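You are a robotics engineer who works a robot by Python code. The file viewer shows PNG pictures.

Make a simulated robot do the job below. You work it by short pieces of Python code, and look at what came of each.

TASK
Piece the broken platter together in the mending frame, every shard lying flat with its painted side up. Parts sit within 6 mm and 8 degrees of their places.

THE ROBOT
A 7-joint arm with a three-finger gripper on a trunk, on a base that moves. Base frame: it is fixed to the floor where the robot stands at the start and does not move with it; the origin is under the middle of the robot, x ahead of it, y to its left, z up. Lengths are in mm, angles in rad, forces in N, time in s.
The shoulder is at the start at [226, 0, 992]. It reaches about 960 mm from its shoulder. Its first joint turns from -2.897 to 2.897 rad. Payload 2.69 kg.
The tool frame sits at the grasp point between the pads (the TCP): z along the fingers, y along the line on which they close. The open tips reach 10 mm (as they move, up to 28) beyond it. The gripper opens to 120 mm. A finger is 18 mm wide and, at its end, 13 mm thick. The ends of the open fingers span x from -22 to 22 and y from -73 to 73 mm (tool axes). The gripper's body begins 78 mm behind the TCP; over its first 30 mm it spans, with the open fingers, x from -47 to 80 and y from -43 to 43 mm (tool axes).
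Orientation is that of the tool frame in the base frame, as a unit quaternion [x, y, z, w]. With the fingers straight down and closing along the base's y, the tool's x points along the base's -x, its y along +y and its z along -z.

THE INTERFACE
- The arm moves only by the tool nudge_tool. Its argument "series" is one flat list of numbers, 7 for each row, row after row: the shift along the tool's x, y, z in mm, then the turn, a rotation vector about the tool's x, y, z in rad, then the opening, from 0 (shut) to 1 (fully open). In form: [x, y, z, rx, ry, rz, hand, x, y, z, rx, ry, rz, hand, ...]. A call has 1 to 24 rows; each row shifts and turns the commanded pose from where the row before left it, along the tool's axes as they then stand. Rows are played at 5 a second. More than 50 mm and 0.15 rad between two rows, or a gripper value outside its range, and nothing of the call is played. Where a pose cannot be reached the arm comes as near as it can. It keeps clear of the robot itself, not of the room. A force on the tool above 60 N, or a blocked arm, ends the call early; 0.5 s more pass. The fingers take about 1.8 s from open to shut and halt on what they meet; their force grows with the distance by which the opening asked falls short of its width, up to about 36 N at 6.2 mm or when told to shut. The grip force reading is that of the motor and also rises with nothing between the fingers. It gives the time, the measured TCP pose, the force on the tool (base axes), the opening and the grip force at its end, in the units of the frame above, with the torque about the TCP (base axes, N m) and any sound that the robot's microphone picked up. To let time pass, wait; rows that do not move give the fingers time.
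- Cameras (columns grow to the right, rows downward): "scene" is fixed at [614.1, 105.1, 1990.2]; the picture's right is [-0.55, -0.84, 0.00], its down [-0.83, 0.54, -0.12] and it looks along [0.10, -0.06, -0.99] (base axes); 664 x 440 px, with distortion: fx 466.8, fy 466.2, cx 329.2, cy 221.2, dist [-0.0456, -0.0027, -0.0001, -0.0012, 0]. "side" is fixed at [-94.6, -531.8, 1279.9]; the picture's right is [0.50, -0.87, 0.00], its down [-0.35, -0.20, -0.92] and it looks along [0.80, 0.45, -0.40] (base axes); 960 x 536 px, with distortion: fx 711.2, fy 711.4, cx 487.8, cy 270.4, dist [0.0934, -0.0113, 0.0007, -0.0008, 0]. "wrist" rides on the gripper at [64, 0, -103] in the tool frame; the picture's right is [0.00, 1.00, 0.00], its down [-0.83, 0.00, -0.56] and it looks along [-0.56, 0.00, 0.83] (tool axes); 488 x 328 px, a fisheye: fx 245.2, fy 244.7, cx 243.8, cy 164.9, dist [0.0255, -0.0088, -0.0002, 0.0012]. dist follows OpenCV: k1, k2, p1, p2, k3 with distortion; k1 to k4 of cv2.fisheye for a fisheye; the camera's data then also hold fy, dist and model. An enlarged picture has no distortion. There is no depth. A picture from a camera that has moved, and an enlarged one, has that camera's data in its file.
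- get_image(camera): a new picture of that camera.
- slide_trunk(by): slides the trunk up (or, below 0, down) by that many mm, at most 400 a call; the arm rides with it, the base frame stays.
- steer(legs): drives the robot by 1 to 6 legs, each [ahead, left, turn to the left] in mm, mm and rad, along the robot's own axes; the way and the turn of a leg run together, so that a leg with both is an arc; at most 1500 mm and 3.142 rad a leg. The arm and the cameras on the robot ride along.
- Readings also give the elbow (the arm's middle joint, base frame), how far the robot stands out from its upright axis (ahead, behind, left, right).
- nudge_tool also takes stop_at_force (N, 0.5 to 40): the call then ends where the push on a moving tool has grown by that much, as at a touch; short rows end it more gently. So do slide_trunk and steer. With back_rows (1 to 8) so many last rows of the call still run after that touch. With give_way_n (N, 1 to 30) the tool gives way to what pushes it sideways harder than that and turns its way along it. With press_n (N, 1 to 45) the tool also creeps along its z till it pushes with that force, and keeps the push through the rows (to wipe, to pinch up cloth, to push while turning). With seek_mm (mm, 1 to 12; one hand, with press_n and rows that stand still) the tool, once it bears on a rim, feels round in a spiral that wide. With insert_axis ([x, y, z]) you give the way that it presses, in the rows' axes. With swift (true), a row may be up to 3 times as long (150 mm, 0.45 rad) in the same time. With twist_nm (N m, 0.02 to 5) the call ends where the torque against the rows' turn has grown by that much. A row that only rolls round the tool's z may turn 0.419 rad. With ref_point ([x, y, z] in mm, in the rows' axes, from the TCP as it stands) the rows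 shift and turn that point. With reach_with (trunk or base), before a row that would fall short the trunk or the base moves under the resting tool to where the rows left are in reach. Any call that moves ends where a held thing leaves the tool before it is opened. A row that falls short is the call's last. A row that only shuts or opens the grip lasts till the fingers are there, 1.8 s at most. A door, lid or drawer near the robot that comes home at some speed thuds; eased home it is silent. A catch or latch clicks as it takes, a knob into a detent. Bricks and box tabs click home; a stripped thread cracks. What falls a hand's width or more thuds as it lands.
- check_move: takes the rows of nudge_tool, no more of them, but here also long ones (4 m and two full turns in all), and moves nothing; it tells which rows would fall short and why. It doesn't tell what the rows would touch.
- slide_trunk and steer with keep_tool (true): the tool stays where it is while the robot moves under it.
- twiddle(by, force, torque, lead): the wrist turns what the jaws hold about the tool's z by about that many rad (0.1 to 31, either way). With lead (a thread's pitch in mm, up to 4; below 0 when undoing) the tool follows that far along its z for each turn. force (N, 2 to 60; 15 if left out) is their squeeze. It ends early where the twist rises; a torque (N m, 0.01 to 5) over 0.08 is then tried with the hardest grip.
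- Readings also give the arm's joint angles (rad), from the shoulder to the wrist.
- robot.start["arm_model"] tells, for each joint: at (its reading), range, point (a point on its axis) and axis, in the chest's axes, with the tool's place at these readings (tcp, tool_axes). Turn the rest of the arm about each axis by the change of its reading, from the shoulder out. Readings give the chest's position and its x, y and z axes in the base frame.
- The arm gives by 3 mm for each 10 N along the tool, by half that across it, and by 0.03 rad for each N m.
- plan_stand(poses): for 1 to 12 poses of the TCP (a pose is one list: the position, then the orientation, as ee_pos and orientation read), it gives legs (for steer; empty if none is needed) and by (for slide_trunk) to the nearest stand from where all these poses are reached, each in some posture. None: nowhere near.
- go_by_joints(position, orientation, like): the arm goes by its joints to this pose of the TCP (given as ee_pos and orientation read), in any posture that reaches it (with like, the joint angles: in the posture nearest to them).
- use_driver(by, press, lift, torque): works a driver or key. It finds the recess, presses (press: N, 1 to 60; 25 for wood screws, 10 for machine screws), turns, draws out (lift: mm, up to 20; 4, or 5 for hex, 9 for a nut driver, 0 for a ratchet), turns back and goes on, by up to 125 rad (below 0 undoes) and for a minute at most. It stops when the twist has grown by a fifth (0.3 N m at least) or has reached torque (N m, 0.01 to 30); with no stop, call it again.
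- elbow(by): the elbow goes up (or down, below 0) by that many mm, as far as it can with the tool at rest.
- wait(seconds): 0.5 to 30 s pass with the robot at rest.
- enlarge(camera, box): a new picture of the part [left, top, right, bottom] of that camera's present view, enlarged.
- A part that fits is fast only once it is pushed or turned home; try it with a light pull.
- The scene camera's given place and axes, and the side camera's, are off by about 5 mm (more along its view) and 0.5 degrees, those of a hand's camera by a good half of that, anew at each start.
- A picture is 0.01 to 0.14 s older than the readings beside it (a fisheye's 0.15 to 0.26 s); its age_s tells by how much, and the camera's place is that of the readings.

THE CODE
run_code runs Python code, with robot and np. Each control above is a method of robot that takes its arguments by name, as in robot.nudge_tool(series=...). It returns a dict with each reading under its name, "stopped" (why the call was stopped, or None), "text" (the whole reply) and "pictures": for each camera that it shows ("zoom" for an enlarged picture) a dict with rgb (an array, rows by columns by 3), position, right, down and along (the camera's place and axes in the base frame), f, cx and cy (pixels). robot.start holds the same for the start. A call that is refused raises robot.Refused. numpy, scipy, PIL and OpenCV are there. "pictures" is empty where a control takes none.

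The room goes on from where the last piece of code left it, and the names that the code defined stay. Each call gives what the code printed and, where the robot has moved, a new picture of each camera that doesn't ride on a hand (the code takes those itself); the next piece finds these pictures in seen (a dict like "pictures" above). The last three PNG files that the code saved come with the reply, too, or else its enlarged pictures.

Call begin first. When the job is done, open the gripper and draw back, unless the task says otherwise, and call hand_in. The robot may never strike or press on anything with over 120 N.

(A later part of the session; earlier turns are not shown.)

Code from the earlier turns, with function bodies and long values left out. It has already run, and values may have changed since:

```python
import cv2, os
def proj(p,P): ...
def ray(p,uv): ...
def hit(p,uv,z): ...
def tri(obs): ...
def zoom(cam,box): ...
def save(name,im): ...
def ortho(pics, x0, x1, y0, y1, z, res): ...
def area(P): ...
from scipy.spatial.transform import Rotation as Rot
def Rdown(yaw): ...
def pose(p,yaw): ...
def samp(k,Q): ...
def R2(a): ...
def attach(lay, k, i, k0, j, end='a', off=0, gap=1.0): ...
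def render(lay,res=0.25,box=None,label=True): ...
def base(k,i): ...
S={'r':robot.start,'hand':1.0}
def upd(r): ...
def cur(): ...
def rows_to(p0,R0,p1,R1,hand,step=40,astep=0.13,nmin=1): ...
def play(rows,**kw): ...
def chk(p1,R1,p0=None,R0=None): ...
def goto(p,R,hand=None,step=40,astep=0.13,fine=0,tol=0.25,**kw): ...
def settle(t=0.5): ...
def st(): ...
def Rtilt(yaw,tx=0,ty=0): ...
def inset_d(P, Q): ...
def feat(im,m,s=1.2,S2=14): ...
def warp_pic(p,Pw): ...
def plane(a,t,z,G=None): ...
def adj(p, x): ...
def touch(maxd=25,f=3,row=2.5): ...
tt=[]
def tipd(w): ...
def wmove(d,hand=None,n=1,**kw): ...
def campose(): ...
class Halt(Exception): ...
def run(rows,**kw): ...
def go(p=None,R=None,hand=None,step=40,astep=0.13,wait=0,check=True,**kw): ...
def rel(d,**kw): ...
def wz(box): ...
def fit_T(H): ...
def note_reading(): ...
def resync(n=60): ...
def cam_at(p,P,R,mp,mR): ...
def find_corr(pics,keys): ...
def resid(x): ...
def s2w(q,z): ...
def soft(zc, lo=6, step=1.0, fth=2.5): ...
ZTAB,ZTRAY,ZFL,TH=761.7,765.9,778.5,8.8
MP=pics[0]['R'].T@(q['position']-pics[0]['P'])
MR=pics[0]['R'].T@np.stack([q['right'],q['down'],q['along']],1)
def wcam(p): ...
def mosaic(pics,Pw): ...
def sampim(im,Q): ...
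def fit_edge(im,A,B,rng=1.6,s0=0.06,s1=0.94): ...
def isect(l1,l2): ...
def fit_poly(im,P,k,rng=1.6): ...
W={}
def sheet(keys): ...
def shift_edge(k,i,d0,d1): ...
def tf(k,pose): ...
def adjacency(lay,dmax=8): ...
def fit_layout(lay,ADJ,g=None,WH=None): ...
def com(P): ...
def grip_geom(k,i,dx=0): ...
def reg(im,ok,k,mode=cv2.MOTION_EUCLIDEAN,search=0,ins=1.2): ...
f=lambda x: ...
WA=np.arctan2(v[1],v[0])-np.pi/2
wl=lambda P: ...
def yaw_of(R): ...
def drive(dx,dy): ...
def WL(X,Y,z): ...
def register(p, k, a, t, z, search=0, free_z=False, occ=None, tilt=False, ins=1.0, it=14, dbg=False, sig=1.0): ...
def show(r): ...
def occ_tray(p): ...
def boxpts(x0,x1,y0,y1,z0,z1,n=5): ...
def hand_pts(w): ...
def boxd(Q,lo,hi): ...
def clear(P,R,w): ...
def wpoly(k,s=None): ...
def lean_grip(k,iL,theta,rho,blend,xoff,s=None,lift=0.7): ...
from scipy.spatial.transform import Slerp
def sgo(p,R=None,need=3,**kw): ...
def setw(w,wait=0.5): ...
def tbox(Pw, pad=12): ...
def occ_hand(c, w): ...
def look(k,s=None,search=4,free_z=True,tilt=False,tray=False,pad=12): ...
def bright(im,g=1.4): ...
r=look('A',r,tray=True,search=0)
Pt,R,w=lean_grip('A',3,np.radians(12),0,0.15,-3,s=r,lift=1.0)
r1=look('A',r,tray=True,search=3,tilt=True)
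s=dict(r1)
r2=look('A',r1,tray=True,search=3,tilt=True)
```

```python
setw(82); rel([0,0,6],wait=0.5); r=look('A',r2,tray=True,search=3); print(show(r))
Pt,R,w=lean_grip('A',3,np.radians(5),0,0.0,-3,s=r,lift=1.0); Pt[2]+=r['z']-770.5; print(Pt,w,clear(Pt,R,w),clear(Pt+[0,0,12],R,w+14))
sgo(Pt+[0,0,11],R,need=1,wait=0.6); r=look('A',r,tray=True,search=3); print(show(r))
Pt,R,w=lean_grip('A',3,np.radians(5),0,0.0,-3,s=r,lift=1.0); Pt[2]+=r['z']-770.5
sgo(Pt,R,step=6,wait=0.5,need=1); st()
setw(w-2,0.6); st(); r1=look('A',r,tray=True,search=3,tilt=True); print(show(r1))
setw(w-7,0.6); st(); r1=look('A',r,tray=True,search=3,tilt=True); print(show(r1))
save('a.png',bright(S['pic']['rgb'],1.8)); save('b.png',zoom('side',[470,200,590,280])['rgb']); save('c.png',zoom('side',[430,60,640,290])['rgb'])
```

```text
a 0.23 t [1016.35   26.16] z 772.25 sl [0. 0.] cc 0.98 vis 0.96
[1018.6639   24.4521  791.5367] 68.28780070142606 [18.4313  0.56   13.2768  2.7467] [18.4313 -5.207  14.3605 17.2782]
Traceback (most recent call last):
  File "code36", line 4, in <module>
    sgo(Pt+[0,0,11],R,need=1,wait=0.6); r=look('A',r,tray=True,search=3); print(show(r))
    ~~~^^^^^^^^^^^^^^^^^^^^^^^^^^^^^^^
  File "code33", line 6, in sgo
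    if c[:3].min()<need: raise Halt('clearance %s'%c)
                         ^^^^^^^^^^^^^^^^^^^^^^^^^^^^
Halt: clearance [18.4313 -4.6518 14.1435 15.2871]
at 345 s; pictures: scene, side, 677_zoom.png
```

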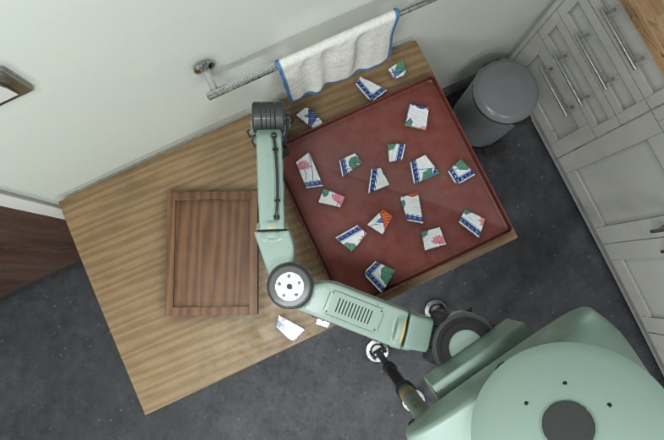

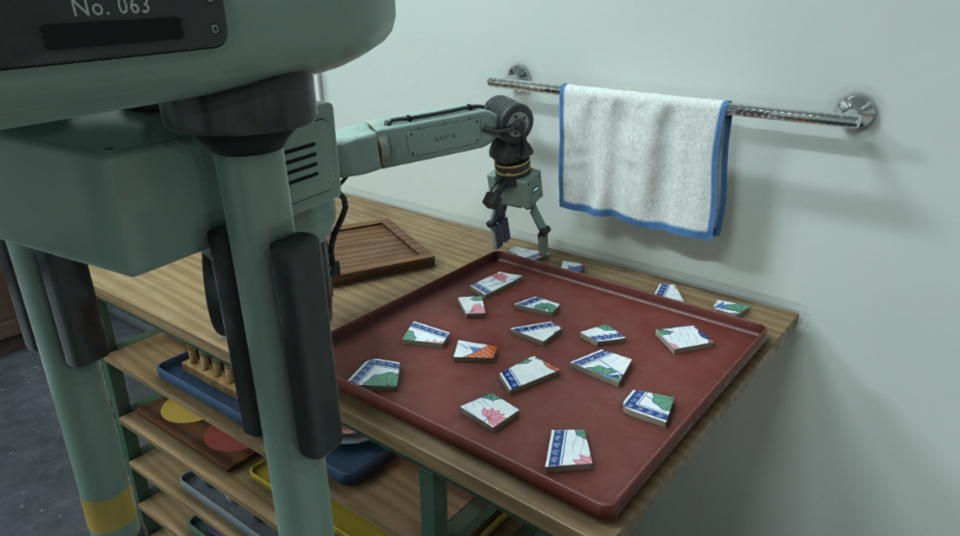

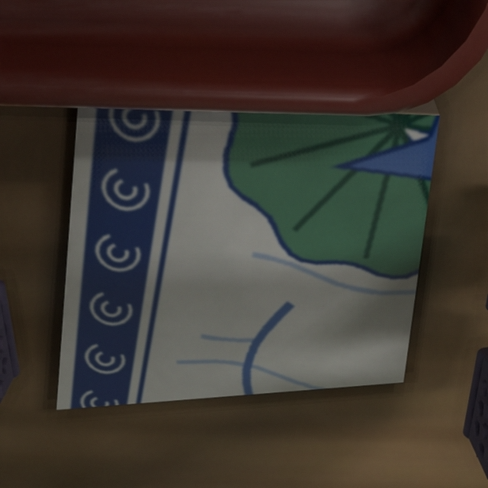

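```python
def down_touch(Pt,lo=5,fth=1.5,back=0.8):
    sgo(Pt+[0,0,2.5],step=5); f0=np.array(settle(0.8)['force'])
    for i in range(int((lo+2.5)/0.8)):
        rel([0,0,-0.8]); f=np.array(settle(0.6)['force'])-f0
        if f[2]>fth:
            zc=S['P'][2]+f[2]/2.9; go([S['P'][0],S['P'][1],zc+back],wait=0.5); return zc-Pt[2],f
    raise Halt('no touch')
Pt,R,w=lean_grip('A',3,np.radians(12),np.radians(-1.5),0.6,-3,s=r,lift=0); Pt[2]+=r['z']-770.5; T=tipd(w)
print(w,clear(Pt,R,w),[round((Pt+R@np.array(v))[2]-ZTAB,1) for v in ([9,-w/2,T],[-9,-w/2,T],[22,w/2,T],[4,w/2,T])])
sgo(Pt+[0,0,12],R,wait=0.6); r=look('A',r,tray=True,search=3); print(show(r))
Pt,R,w=lean_grip('A',3,np.radians(12),np.radians(-1.5),0.6,-3,s=r,lift=0); Pt[2]+=r['z']-770.5
setw(w+8); dz=tipd(w+8)-tipd(w); print(down_touch(Pt+[0,0,dz],back=0.7-dz)); st()
setw(w-5,0.8); st(); r1=look('A',r,tray=True,search=3,tilt=True); print(show(r1))
save('a.png',bright(S['pic']['rgb'],1.8)); save('b.png',zoom('side',[470,200,590,280])['rgb'])
```

```text
68.69527135857575 [21.3647 27.7893 16.1686  1.7467] [np.float64(2.7), np.float64(6.4), np.float64(1.7), np.float64(5.5)]
a 0.12 t [1016.32   26.23] z 772.12 sl [0. 0.] cc 0.98 vis 0.96
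(np.float64(-1.2999999999998408), array([ 1. , -0.7,  2.9]))
t 357.1 P [1015.6   27.9  789. ] yaw 167.1 z [ 0.2079 -0.0211 -0.9779] F [-0.2, -0.7, -0.6] w 76.5 0.1 q [-0.754, 1.574, 1.515, 1.297, -1.47, -1.435, -0.326] elb [642.6, 188.1, 1000.2]
t 358.6 P [1015.6   27.8  789.4] yaw 167.1 z [ 0.21   -0.0194 -0.9775] F [-0.7, 0.2, 0.2] w 67.6 16.7 q [-0.754, 1.576, 1.515, 1.297, -1.47, -1.435, -0.328] elb [639.0, 187.3, 999.9]
a 0.14 t [1016.36   26.72] z 771.98 sl [-0.007  0.   ] cc 0.97 vis 0.95
at 359 s; pictures: scene, side, a.png, b.png
```

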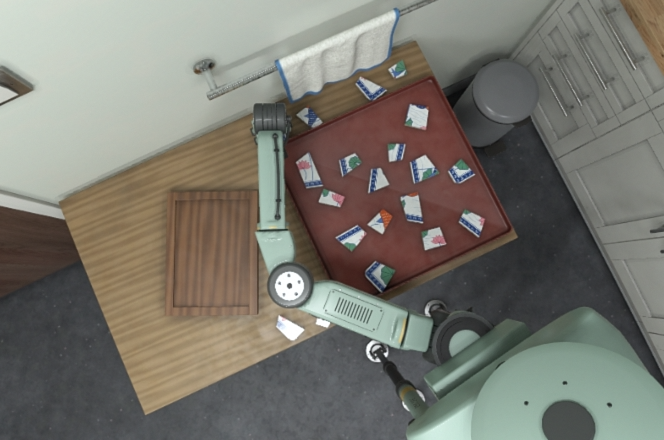

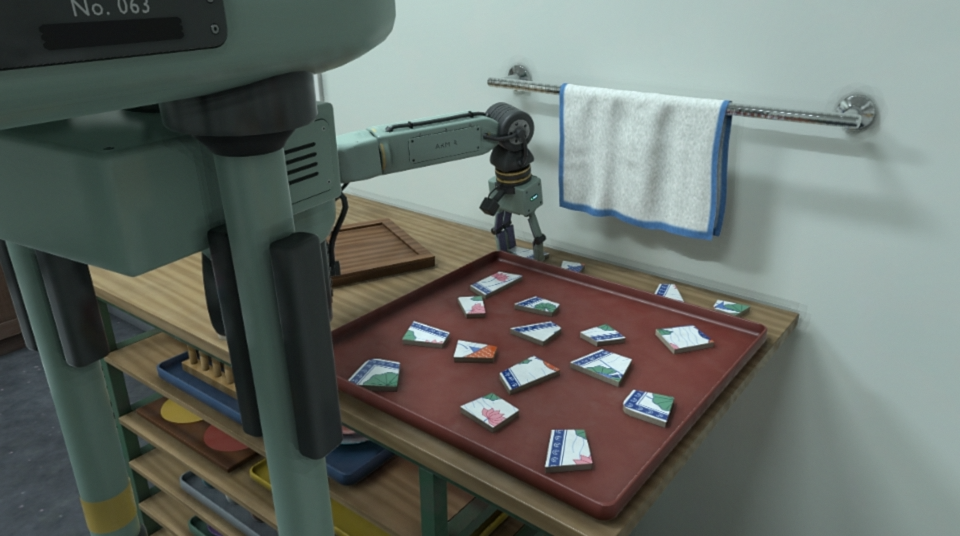

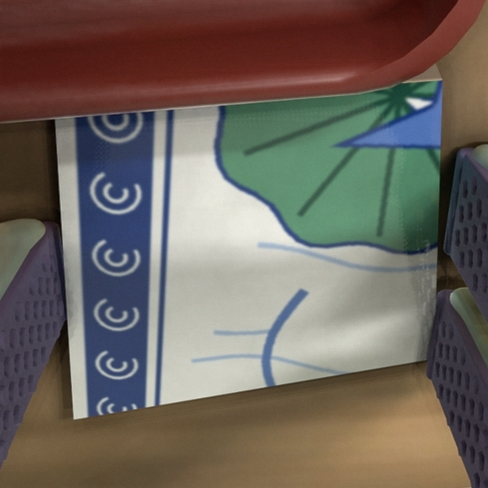

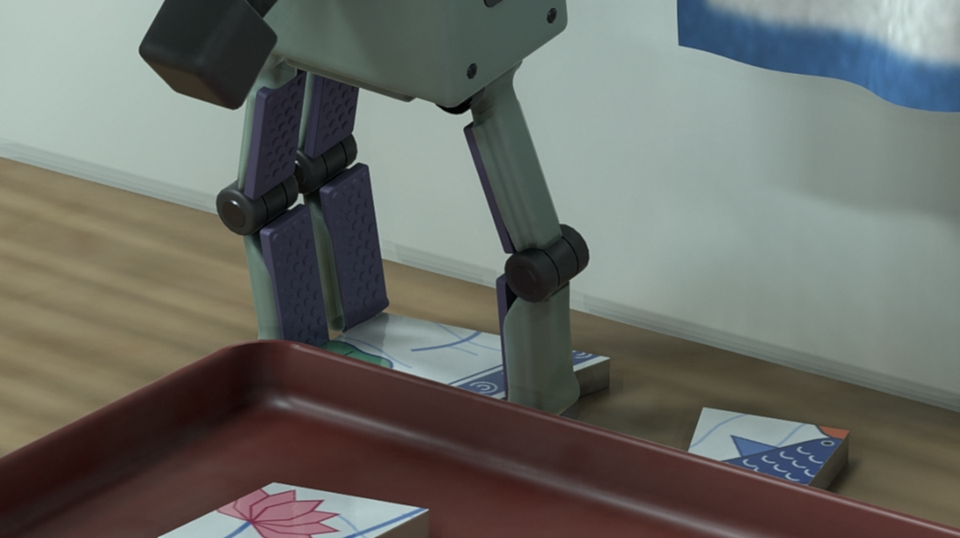

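```python
def wrel(dX,dY,dz=0,**kw): return sgo(S['P']+WL(dX,dY,dz),**kw)
def carry(s,P0,R0):
    # pose of a held shard after the hand went from P0,R0 to its present pose
    D=S['R']@R0.T; X=D@(np.r_[s['t'],s['z']]-P0)+S['P']; return dict(a=s['a']+np.arctan2(D[1,0],D[0,0]),t=X[:2],z=X[2])
P0,R0=S['P'].copy(),S['R'].copy()
wrel(3,10,step=3); wrel(0,85,step=5,wait=0.6); st()
r2=look('A',carry(r1,P0,R0),search=5,tilt=True); print(show(r2),carry(r1,P0,R0))
wrel(-55,0,step=5,wait=0.6); st()
r2=look('A',carry(r1,P0,R0),search=5,tilt=True); print(show(r2),carry(r1,P0,R0))
save('a.png',bright(wz([110,60,380,260])['rgb']))
```

```text
t 364.4 P [1032.6  122.2  792.4] yaw 167.1 z [ 0.2119 -0.0196 -0.9771] F [0.6, -1.1, 4.9] w 65.9 10.1 q [-0.803, 1.532, 1.482, 1.115, -1.45, -1.426, -0.089] elb [632.4, 200.7, 1003.2]
a -0.02 t [1033.29  121.24] z 770.41 sl [-0.011 -0.037] cc 0.97 vis 0.99 {'a': np.float64(0.0023754133699058996), 't': array([1032.7775,  120.3416]), 'z': np.float64(771.9758296946951)}
t 367.7 P [977.3 129.9 793.1] yaw 167.0 z [ 0.2143 -0.0161 -0.9766] F [1.6, -0.4, 5.4] w 65.3 7.1 q [-0.979, 1.508, 1.471, 1.398, -1.421, -1.452, -0.192] elb [582.7, 248.5, 991.0]
a 0.04 t [978.9  129.08] z 770.41 sl [-0.015 -0.037] cc 0.97 vis 0.99 {'a': np.float64(0.0023754133699058996), 't': array([978.3315, 128.1283]), 'z': np.float64(771.9758296946951)}
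at 368 s; pictures: scene, side, a.png
```

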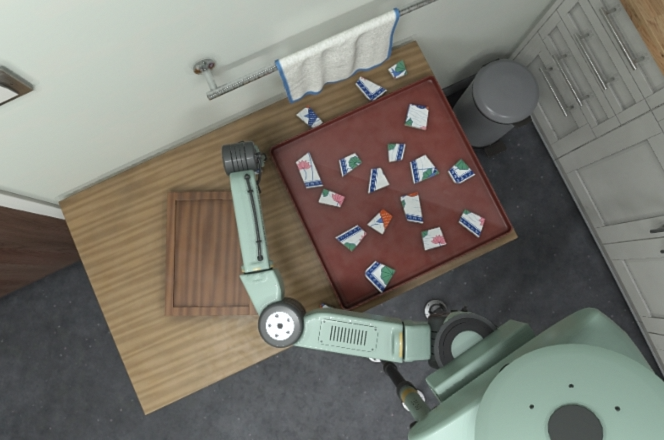

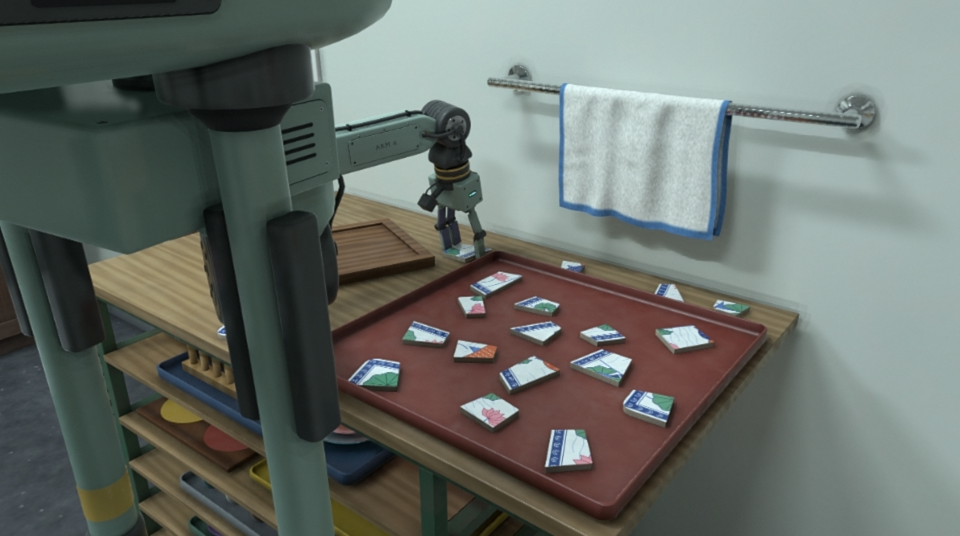

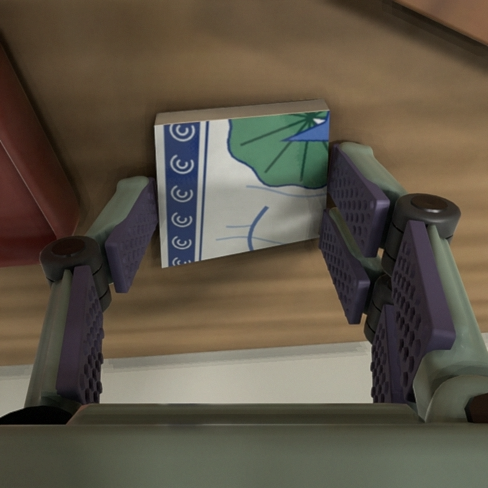

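```python
setw(84,0.6); rel([0,0,20],wait=0.5)
def grip_pose(g,s,depth):
    c=R2(s['a'])@g['c']+s['t']; return np.r_[c,s['z']-depth+tipd(g['w']-1)],g['a']+s['a']
def near(yaw,ref): return ref+(yaw-ref+np.pi)%(2*np.pi)-np.pi
r=look('A',r2,search=5,tilt=True); print(show(r)); W['A']=r
g=grip_geom('A',3); Pg,yw=grip_pose(g,r,5); print(g,Pg,np.degrees(yw),clear(Pg+[0,0,15],Rdown(yw),84))
sgo(Pg+[0,0,14],Rdown(yw),wait=0.7); r=look('A',r,tilt=True); print(show(r)); r=look('A',r); print(show(r)); W['A']=r
Pg,yw=grip_pose(g,r,TH); go(R=Rdown(yw)); setw(g['w']+10); dz=tipd(g['w']+10)-tipd(g['w']-1)
print(down_touch(Pg+[0,0,dz],back=TH-5-dz)); st()
setw(g['w']-4.5,0.8); st(); r1=look('A',r,tilt=True); print(show(r1))
P0,R0=S['P'].copy(),S['R'].copy()
rel([0,0,4],step=2,wait=0.6); st(); r2=look('A',carry(r1,P0,R0),tilt=True); print(show(r2),carry(r1,P0,R0))
settle(3); st(); r2=look('A',carry(r1,P0,R0),tilt=True); print(show(r2))
save('a.png',bright(S['pic']['rgb'],1.8)); save('b.png',zoom('side',[410,200,530,280])['rgb'])
```

```text
a 0.25 t [979.09 130.52] z 770.90 sl [-0.008  0.003] cc 0.98 vis 1.00
{'k': 'A', 'i': 3, 'c': array([-1.6494, -0.6061]), 'a': np.float64(3.0620483377043928), 'w': np.float64(66.69586801682914), 'phi': np.float64(14.324042782491125), 'm': np.float64(22.829809260586906), 'm2': np.float64(26.379780853137813), 'off': np.float64(3.234469174681088), 'cost': np.float64(7.232362143649889)} [977.4452 129.9085 791.5466] 175.68938886587995 [120.1032  22.9642   5.0101  22.4938]
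a 0.08 t [978.76 129.73] z 771.08 sl [-0.005 -0.001] cc 0.98 vis 1.00
a 0.08 t [978.81 129.72] z 770.97 sl [0. 0.] cc 0.97 vis 1.00
(np.float64(-1.7896551724134042), array([1.2, 0.2, 3.8]))
t 383.6 P [976.7 129.6 788.1] yaw 175.6 z [ 0.  0. -1.] F [0.5, -0.4, 0.1] w 77.0 0.0 q [-0.827, 1.529, 1.471, 1.15, -1.489, -1.644, -0.244] elb [623.3, 208.7, 999.8]
t 385.2 P [976.7 129.7 788.2] yaw 175.8 z [ 0.  0. -1.] F [1.0, 0.1, -0.2] w 66.1 20.9 q [-0.827, 1.529, 1.471, 1.148, -1.489, -1.646, -0.244] elb [625.0, 206.7, 1000.4]
a 0.11 t [979.62 129.53] z 771.59 sl [-0.006 -0.001] cc 0.96 vis 0.98
t 386.5 P [976.3 130.8 792.2] yaw 175.8 z [ 0.  0. -1.] F [-0.4, -0.2, -0.7] w 66.1 21.1 q [-0.826, 1.532, 1.468, 1.148, -1.491, -1.651, -0.244] elb [622.2, 209.3, 1001.7]
a 0.12 t [979.62 129.54] z 775.63 sl [-0.006 -0.001] cc 0.96 vis 0.98 {'a': np.float64(0.0019503714228697876), 't': array([979.6226, 129.5261]), 'z': np.float64(775.5857337221522)}
t 389.5 P [976.3 130.8 792.2] yaw 175.8 z [ 0.  0. -1.] F [0.1, -0.9, -1.9] w 66.1 21.0 q [-0.826, 1.532, 1.468, 1.148, -1.491, -1.651, -0.244] elb [622.2, 209.3, 1001.7]
a 0.12 t [979.62 129.53] z 775.63 sl [-0.006 -0.001] cc 0.96 vis 0.98
at 390 s; pictures: scene, side, a.png, b.png
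```

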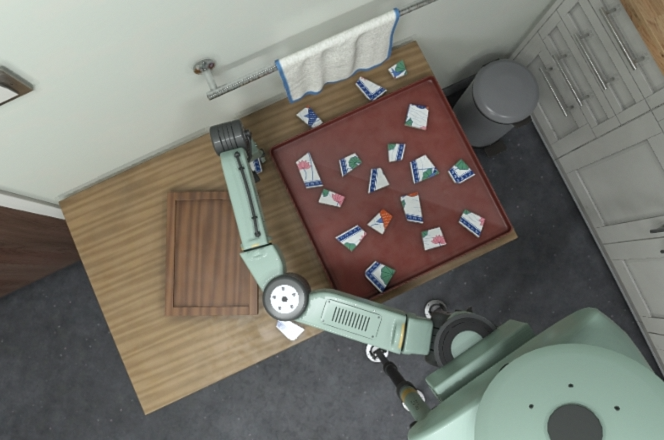

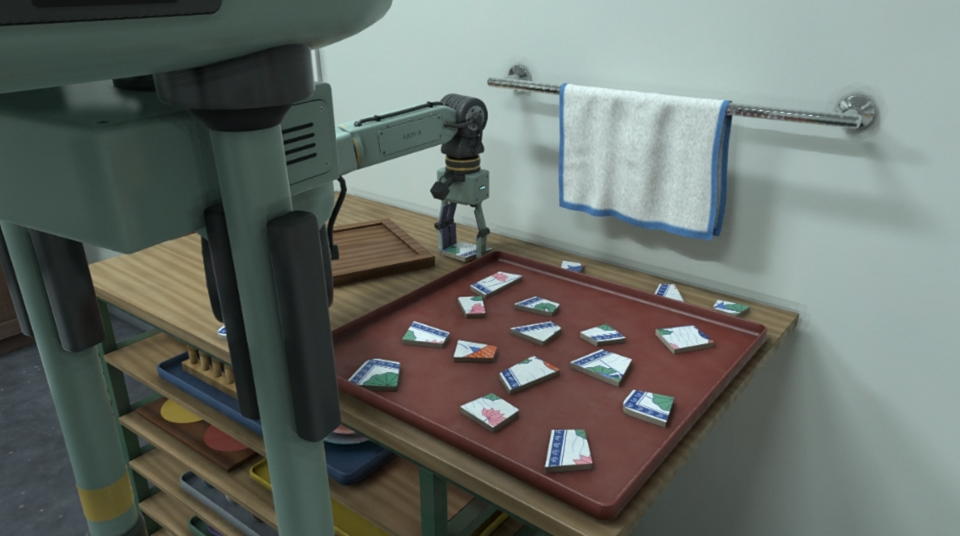

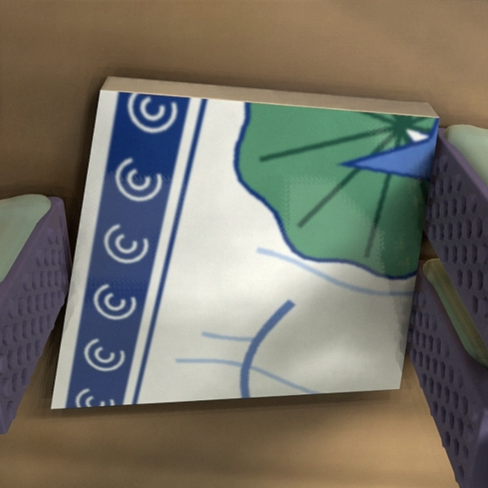

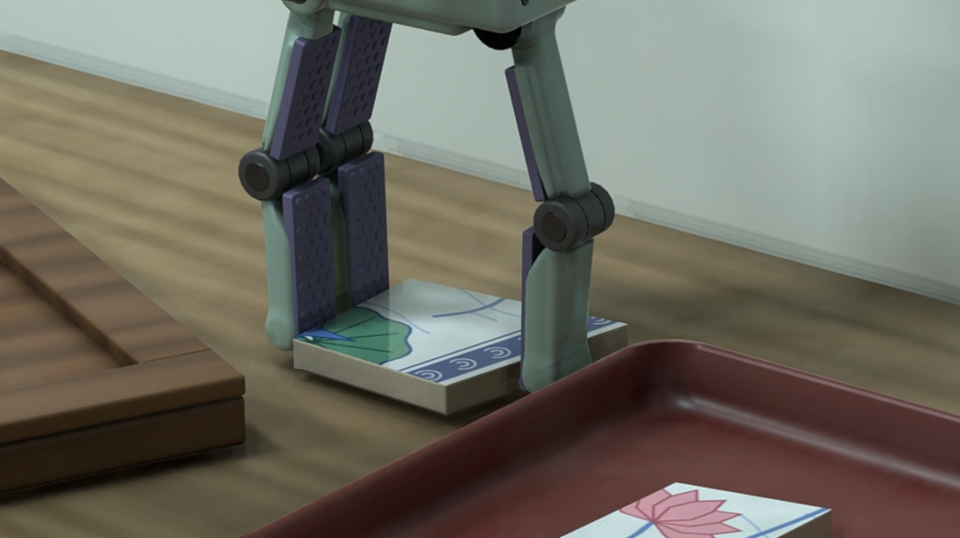

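```python
zpick=S['P'][2]-4
wrel(-10,0,30,step=8); wrel(-30,0,10,step=10); go([680,175,zpick+44],step=20,wait=0.5); st()
s=carry(r1,P0,R0); r2=look('A',s,tilt=True); print(show(r2),s)
def set_down(z0,lo=6,fth=1.5,step=0.8):
    go([S['P'][0],S['P'][1],z0],step=8); f0=np.array(settle(0.8)['force'])
    for i in range(int(lo/step)):
        rel([0,0,-step]); f=np.array(settle(0.6)['force'])-f0
        if f[2]>fth:
            zc=S['P'][2]+f[2]/2.9; go([S['P'][0],S['P'][1],zc+0.2],wait=0.4); return zc,f
    raise Halt('no touch')
print(set_down(zpick+3),zpick); r2=look('A',carry(r1,P0,R0),tilt=True); print(show(r2))
setw(g['w']+6,0.6); st(); r3=look('A',r2,tilt=True); print(show(r3)); W['A']=r3
rel([0,0,40],step=10); go([790,165,830],Rdown(np.pi/2+WA),wait=0.5)
tt=[]
for w in (12,30,45,60,75,90):
    go([790,160,800]); wr=setw(w,0.6); z,f=soft(ZTAB+tipd(wr)+1.5,lo=6,step=0.7,fth=1.5); tt.append((wr,z)); print(wr,z,z-tipd(wr),f)
rel([0,0,50])
```

```text
t 395.8 P [678.6 174.9 831.9] yaw 175.8 z [-0.002   0.0001 -1.    ] F [-1.0, 0.5, -1.1] w 66.1 20.7 q [-1.66, 1.531, 1.407, 2.204, -1.635, -1.728, -0.473] elb [359.5, 331.4, 1008.9]
a 0.13 t [682.47 175.42] z 815.64 sl [-0.006 -0.001] cc 0.93 vis 0.98 {'a': np.float64(0.0019503714228697876), 't': array([682.4638, 175.4138]), 'z': np.float64(815.5857337221522)}
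Traceback (most recent call last):
  File "code40", line 12, in <module>
    print(set_down(zpick+3),zpick); r2=look('A',carry(r1,P0,R0),tilt=True); print(show(r2))
          ~~~~~~~~^^^^^^^^^
  File "code40", line 10, in set_down
    zc=S['P'][2]+f[2]/2.9; go([S['P'][0],S['P'][1],zc+0.2],wait=0.4); return zc,f
                           ~~^^^^^^^^^^^^^^^^^^^^^^^^^^^^^^^^^^^^^^^
  File "code22", line 27, in go
    if wait: r=settle(wait); note_reading()
               ~~~~~~^^^^^^
  File "code14", line 13, in settle
    def settle(t=0.5): return upd(robot.wait(seconds=t))
                                  ~~~~~~~~~~^^^^^^^^^^^
Refused: 0.4 is not a number from 0.5 to 30
at 404 s; pictures: scene, side, 768_zoom.png
```

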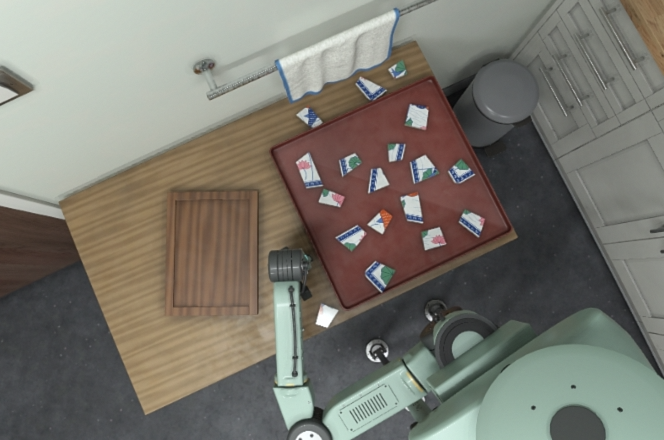

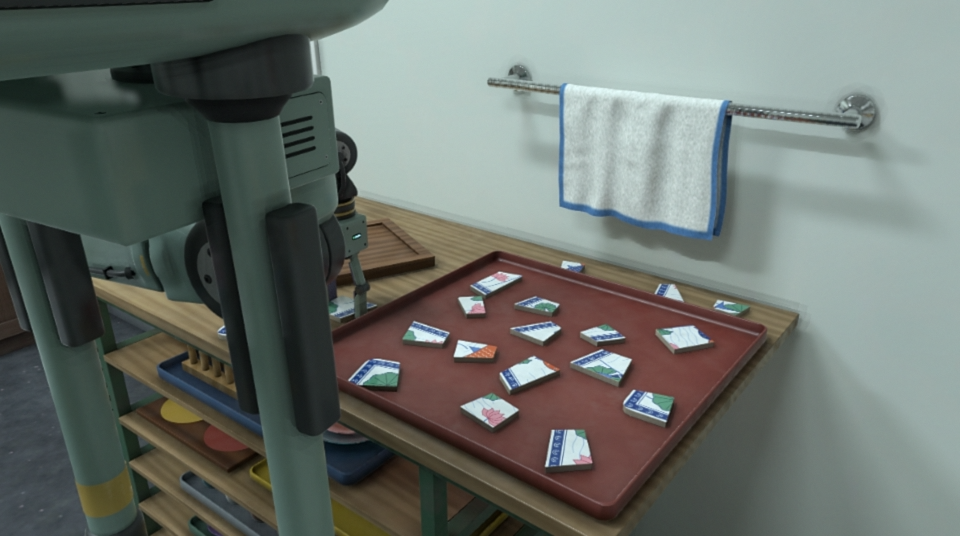

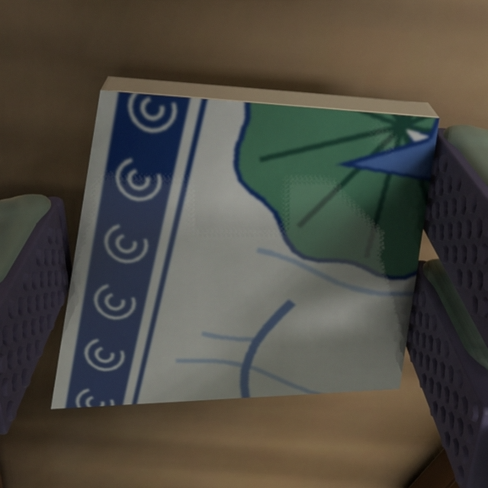

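```python
def settle(t=0.5): return upd(robot.wait(seconds=max(0.5,t)))
settle(); st(); print(S['P'],zpick,S['r']['trunk travel left (down, up)']); r2=look('A',carry(r1,P0,R0),tilt=True); print(show(r2))
setw(g['w']+6,0.6); r3=look('A',r2,tilt=True); print(show(r3)); W['A']=r3
rel([0,0,40],step=10); go([790,160,830],Rdown(np.pi/2+WA),wait=0.5)
tt=[]
for w in (12,30,45,60,75,90):
    go([790,160,800]); wr=setw(w,0.6); z,f=soft(ZTAB+tipd(wr)+1.5,lo=6,step=0.7,fth=1.5); tt.append((wr,z)); print(wr,z,z-tipd(wr),f)
rel([0,0,50])
```

```text
t 404.8 P [679.5 176.1 788.4] yaw 175.8 z [ 0.  0. -1.] F [0.2, 0.0, 1.0] w 66.1 20.8 q [-1.672, 1.47, 1.501, 2.215, -1.529, -1.688, -0.463] elb [353.0, 328.0, 985.4]
[680.     175.     789.0829] 789.8208674595044 [-595.0, 18.0]
a 0.15 t [682.48 175.41] z 770.90 sl [-0.006 -0.001] cc 0.94 vis 0.98
a 0.16 t [682.51 175.41] z 770.86 sl [-0.006 -0.001] cc 0.94 vis 1.00
12.1 787.6645613084171 760.355172413793 [-0.5 -1.4  1.9]
30.0 788.9498010325591 760.9517241379309 [-0.1 -0.4  1.6]
45.1 789.0165419997077 761.3999999999999 [-0.9  1.4  2.9]
59.6 787.0385261536958 760.6310344827583 [-0.6  0.   2.7]
74.8 785.8513156398355 761.6517241379308 [-0.9 -0.4  1.6]
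90.1 781.3878139147768 760.4931034482756 [ 0.5 -0.4  2.3]
at 455 s; pictures: scene, side, 787_zoom.png, 790_zoom.png
```

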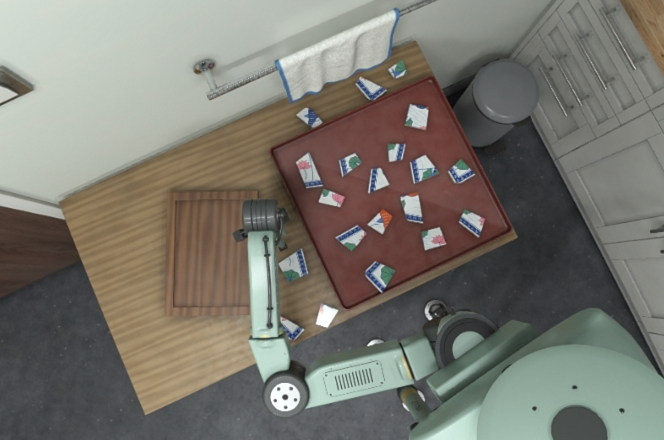

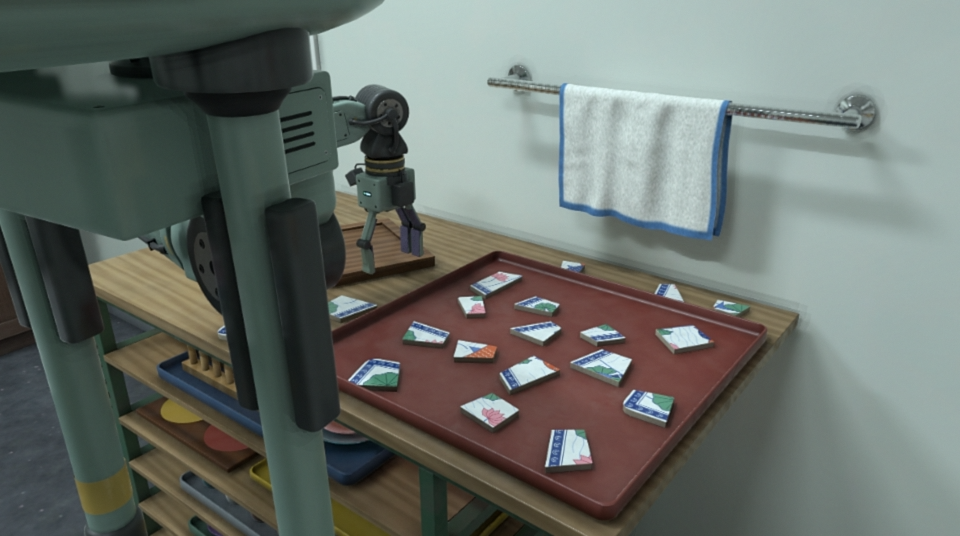

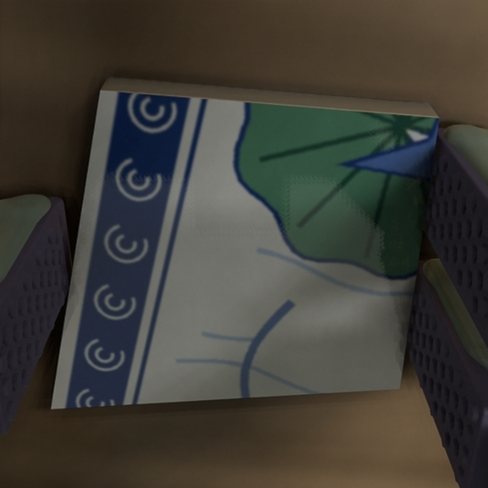

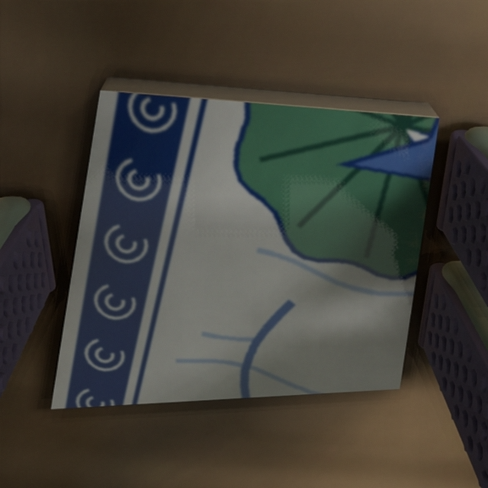

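```python
go([760,60,880],Rdown(np.pi+WA),hand=0.6)
drive(20,60)
for q in ([800,40,870],[830,0,860],[850,-30,850]): go(q,wait=0.5)
print(resync()[2]); print(chk(WL(1005,335,800),Rdown(np.pi+WA))['text'])
def push_pose(k,s,iR,theta,wopen,lift=0.8,dpsi=0,gap=3,dx=2):
    # single pad right of the shard's edge iR, square to the wall
    P=wpoly(k,s); cm=com(P); psi=np.pi+WA+dpsi; R0=Rdown(psi); x,y=R0[:2,0],R0[:2,1]; o=cm-x*dx
    A,B=P[iR]-o,P[(iR+1)%4]-o; yr=min(A@y+(xx-A@x)*((B-A)@y)/((B-A)@x) for xx in (-9,9))-gap
    rho=-np.arctan(13*np.sin(theta)/(wopen+6)); R=R0@Rot.from_rotvec([0,-theta,0]).as_matrix()@Rot.from_rotvec([rho,0,0]).as_matrix()
    Pt=np.r_[o+y*yr,ZTAB]-R@np.array([0,-wopen/2,tipd(wopen)]); Pt[2]+=lift-clear(Pt,R,wopen)[3]
    X=np.array([Pt+R@np.array([xx,wopen/2,tipd(wopen)]) for xx in (22,4,-4,-22)])
    return Pt,R,-inset_d(P,X[:,:2])
Pt,R,gp=push_pose('B',W['B'],1,np.radians(25),52); print(Pt,gp,clear(Pt,R,52),clear(Pt+[0,0,25],R,52))
setw(52); sgo(Pt+WL(-60,0,45),R,wait=0.5); sgo(Pt+[0,0,25],R,step=15,wait=0.6)
r=look('B',tray=True); print(show(r)); Pt,R,gp=push_pose('B',r,1,np.radians(25),52); print(Pt,gp,clear(Pt,R,52))
save('a.png',bright(wz([110,60,380,260])['rgb'])); save('b.png',zoom('side',[450,100,680,300])['rgb'])
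```

```text
None [147.4, 25.9, 0.002] [273.5, 26.2, 1010.8]
[ 0.      0.001  -0.0002  1.     -0.075   0.35  ]
every row is in reach
[990.3327 -77.7228 794.1301] [15.8     8.9838  5.9543 -0.8619] [16.8085 87.7597  4.2989  0.8   ] [16.8085 79.0434 14.8642 25.8   ]
a 0.03 t [998.96 -80.36] z 769.97 sl [0. 0.] cc 0.97 vis 0.88
[990.295  -78.414  794.1301] [15.7971  8.9718  5.9383 -0.8869] [16.748  87.7052  4.354   0.8   ]
at 469 s; pictures: scene, side, a.png, b.png
```

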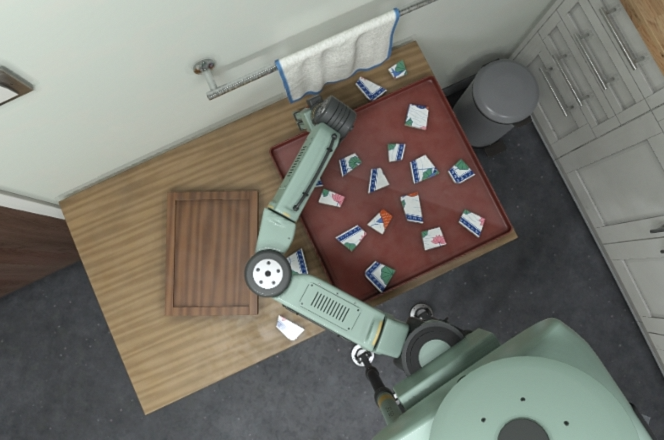

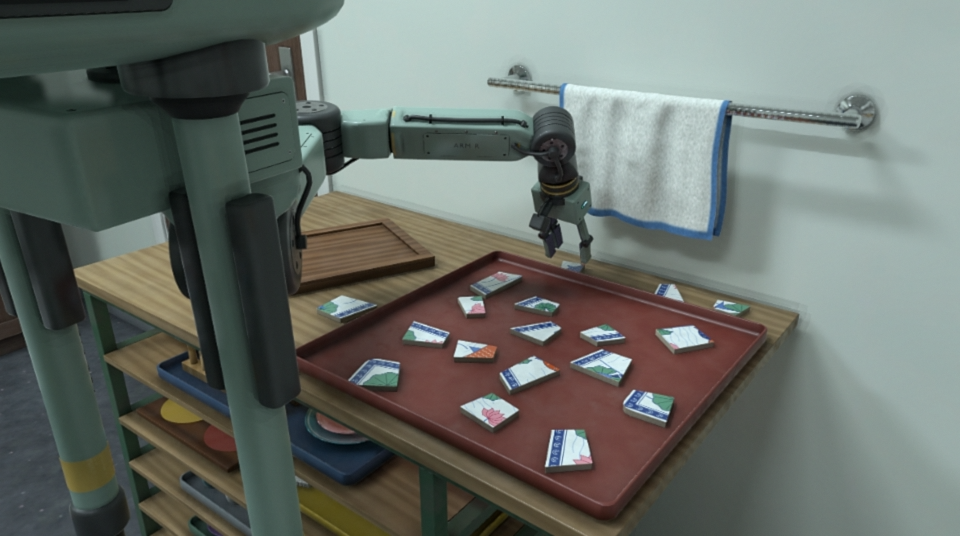

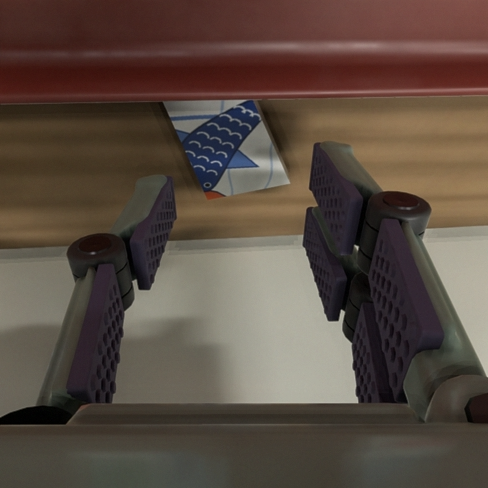

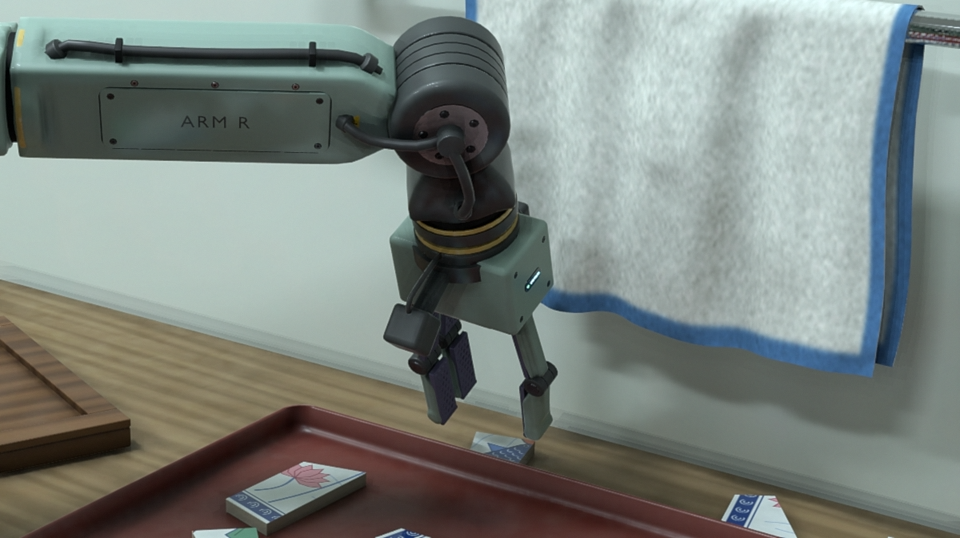

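```python
print(down_touch(Pt-[0,0,0.8],back=1.2)); st()
def track(k,s,d,tray=True):
    s=dict(s); s['t']=s['t']+d[:2]; r=look(k,s,search=10,free_z=False,tray=tray,pad=25)
    T=S['P']+S['R']@np.array([0,-S['r']['gripper_width']/2,tipd(S['r']['gripper_width'])])
    print(k,show(r),'com',np.round(wl(com(wpoly(k,r))),1),'pad',np.round(wl(T),1),'minX',np.round(wl(wpoly(k,r))[:,0].min(),1),'F',S['r']['force']); return r
wrel(0,4,step=2)
for d in ((3,10),(3,15),(1,30)):
    wrel(*d,step=3,wait=0.5); r=track('B',r,WL(*d,0))
save('a.png',bright(wz([110,60,380,260])['rgb']))
```

```text
(np.float64(-1.6793103448271722), array([ 1.4, -0.3,  1.8]))
t 478.7 P [991.3 -77.9 791.8] yaw 171.7 z [ 0.432   0.0339 -0.9012] F [-0.2, 0.4, -0.6] w 52.0 0.1 q [-0.635, 1.606, 1.614, 1.703, -1.185, -1.349, -1.004] elb [687.1, 214.3, 1024.5]
B a -3.67 t [1001.02  -70.97] z 769.97 sl [0. 0.] cc 0.96 vis 0.84 com [1002.7   72.3] pad [1006.9   53.3] minX 971.6 F [0.2, -0.4, 0.1]
B a -6.11 t [1003.13  -56.77] z 769.97 sl [0. 0.] cc 0.96 vis 0.85 com [1002.8   86.6] pad [1009.9   68.3] minX 970.9 F [-0.4, -0.3, -0.3]
B a -10.72 t [1008.17  -27.08] z 769.97 sl [0. 0.] cc 0.96 vis 0.86 com [1003.6  116.6] pad [1010.9   98.3] minX 970.0 F [-0.1, -0.8, 1.2]
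at 486 s; pictures: scene, side, a.png
```

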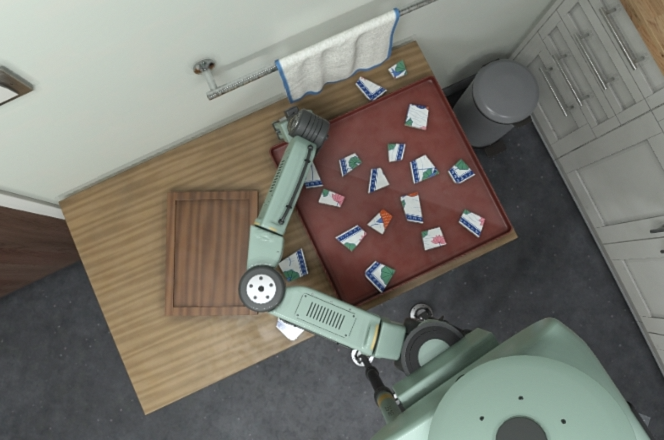

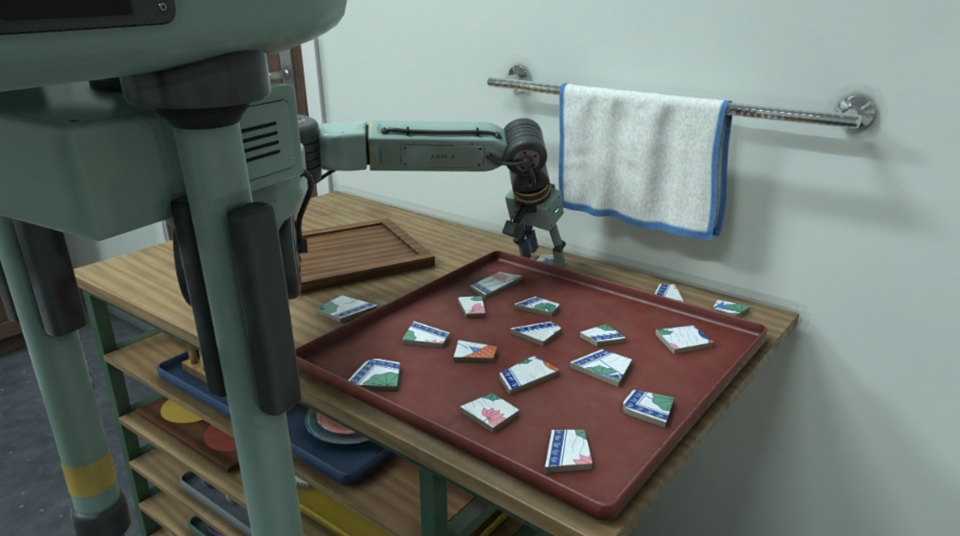

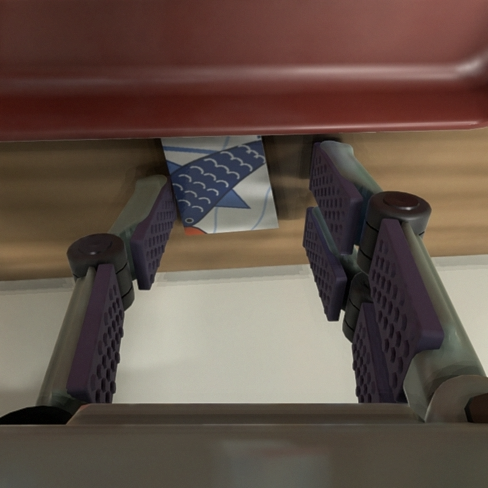

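```python
def padpos(): 
    w=S['r']['gripper_width']; return wl(S['P']+S['R']@np.array([0,-w/2,tipd(w)]))
def push_to(k,r,Yend,chunk=45,Xgoal=1006):
    while True:
        cm=wl(com(wpoly(k,r)))
        if cm[1]>Yend-2: return r
        e=padpos()[0]-cm[0]
        if not -1<e<5: wrel(0,-2,step=2); wrel(2-e,0,step=3); wrel(0,2,step=2)
        dY=min(chunk,Yend-cm[1]); dX=float(np.clip(Xgoal-cm[0],-0.1*dY,0.1*dY))
        wrel(dX,dY,step=4,wait=0.5); r=track(k,r,WL(dX,dY,0))
        if np.abs(S['r']['force']).max()>4: raise Halt('force')
r=push_to('B',r,335); W['B']=r
wrel(0,-3,step=2); rel([0,0,25],step=8,wait=0.5)
save('a.png',bright(wz([110,60,380,260])['rgb']))
```

```text
B a -14.43 t [1016.75   16.8 ] z 769.97 sl [0. 0.] cc 0.96 vis 0.88 com [1005.9  161.1] pad [1008.   143.3] minX 971.0 F [0.2, 0.2, -0.4]
B a -14.30 t [1022.97   61.35] z 769.97 sl [0. 0.] cc 0.96 vis 0.90 com [1005.8  206.1] pad [1008.1  188.3] minX 970.9 F [0.2, 0.4, 0.1]
B a -14.35 t [1031.2   105.73] z 769.97 sl [0. 0.] cc 0.96 vis 0.99 com [1007.6  251.2] pad [1008.3  233.3] minX 972.8 F [-0.6, -0.8, 0.6]
B a -14.46 t [1036.74  150.47] z 769.97 sl [0. 0.] cc 0.97 vis 0.99 com [1006.8  296.2] pad [1006.7  278.3] minX 971.9 F [0.1, -0.1, 0.3]
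B a -14.44 t [1042.34  188.77] z 769.97 sl [0. 0.] cc 0.97 vis 0.99 com [1006.9  335. ] pad [1005.9  317. ] minX 972.0 F [0.5, 0.5, 0.7]
at 506 s; pictures: scene, side, a.png
```

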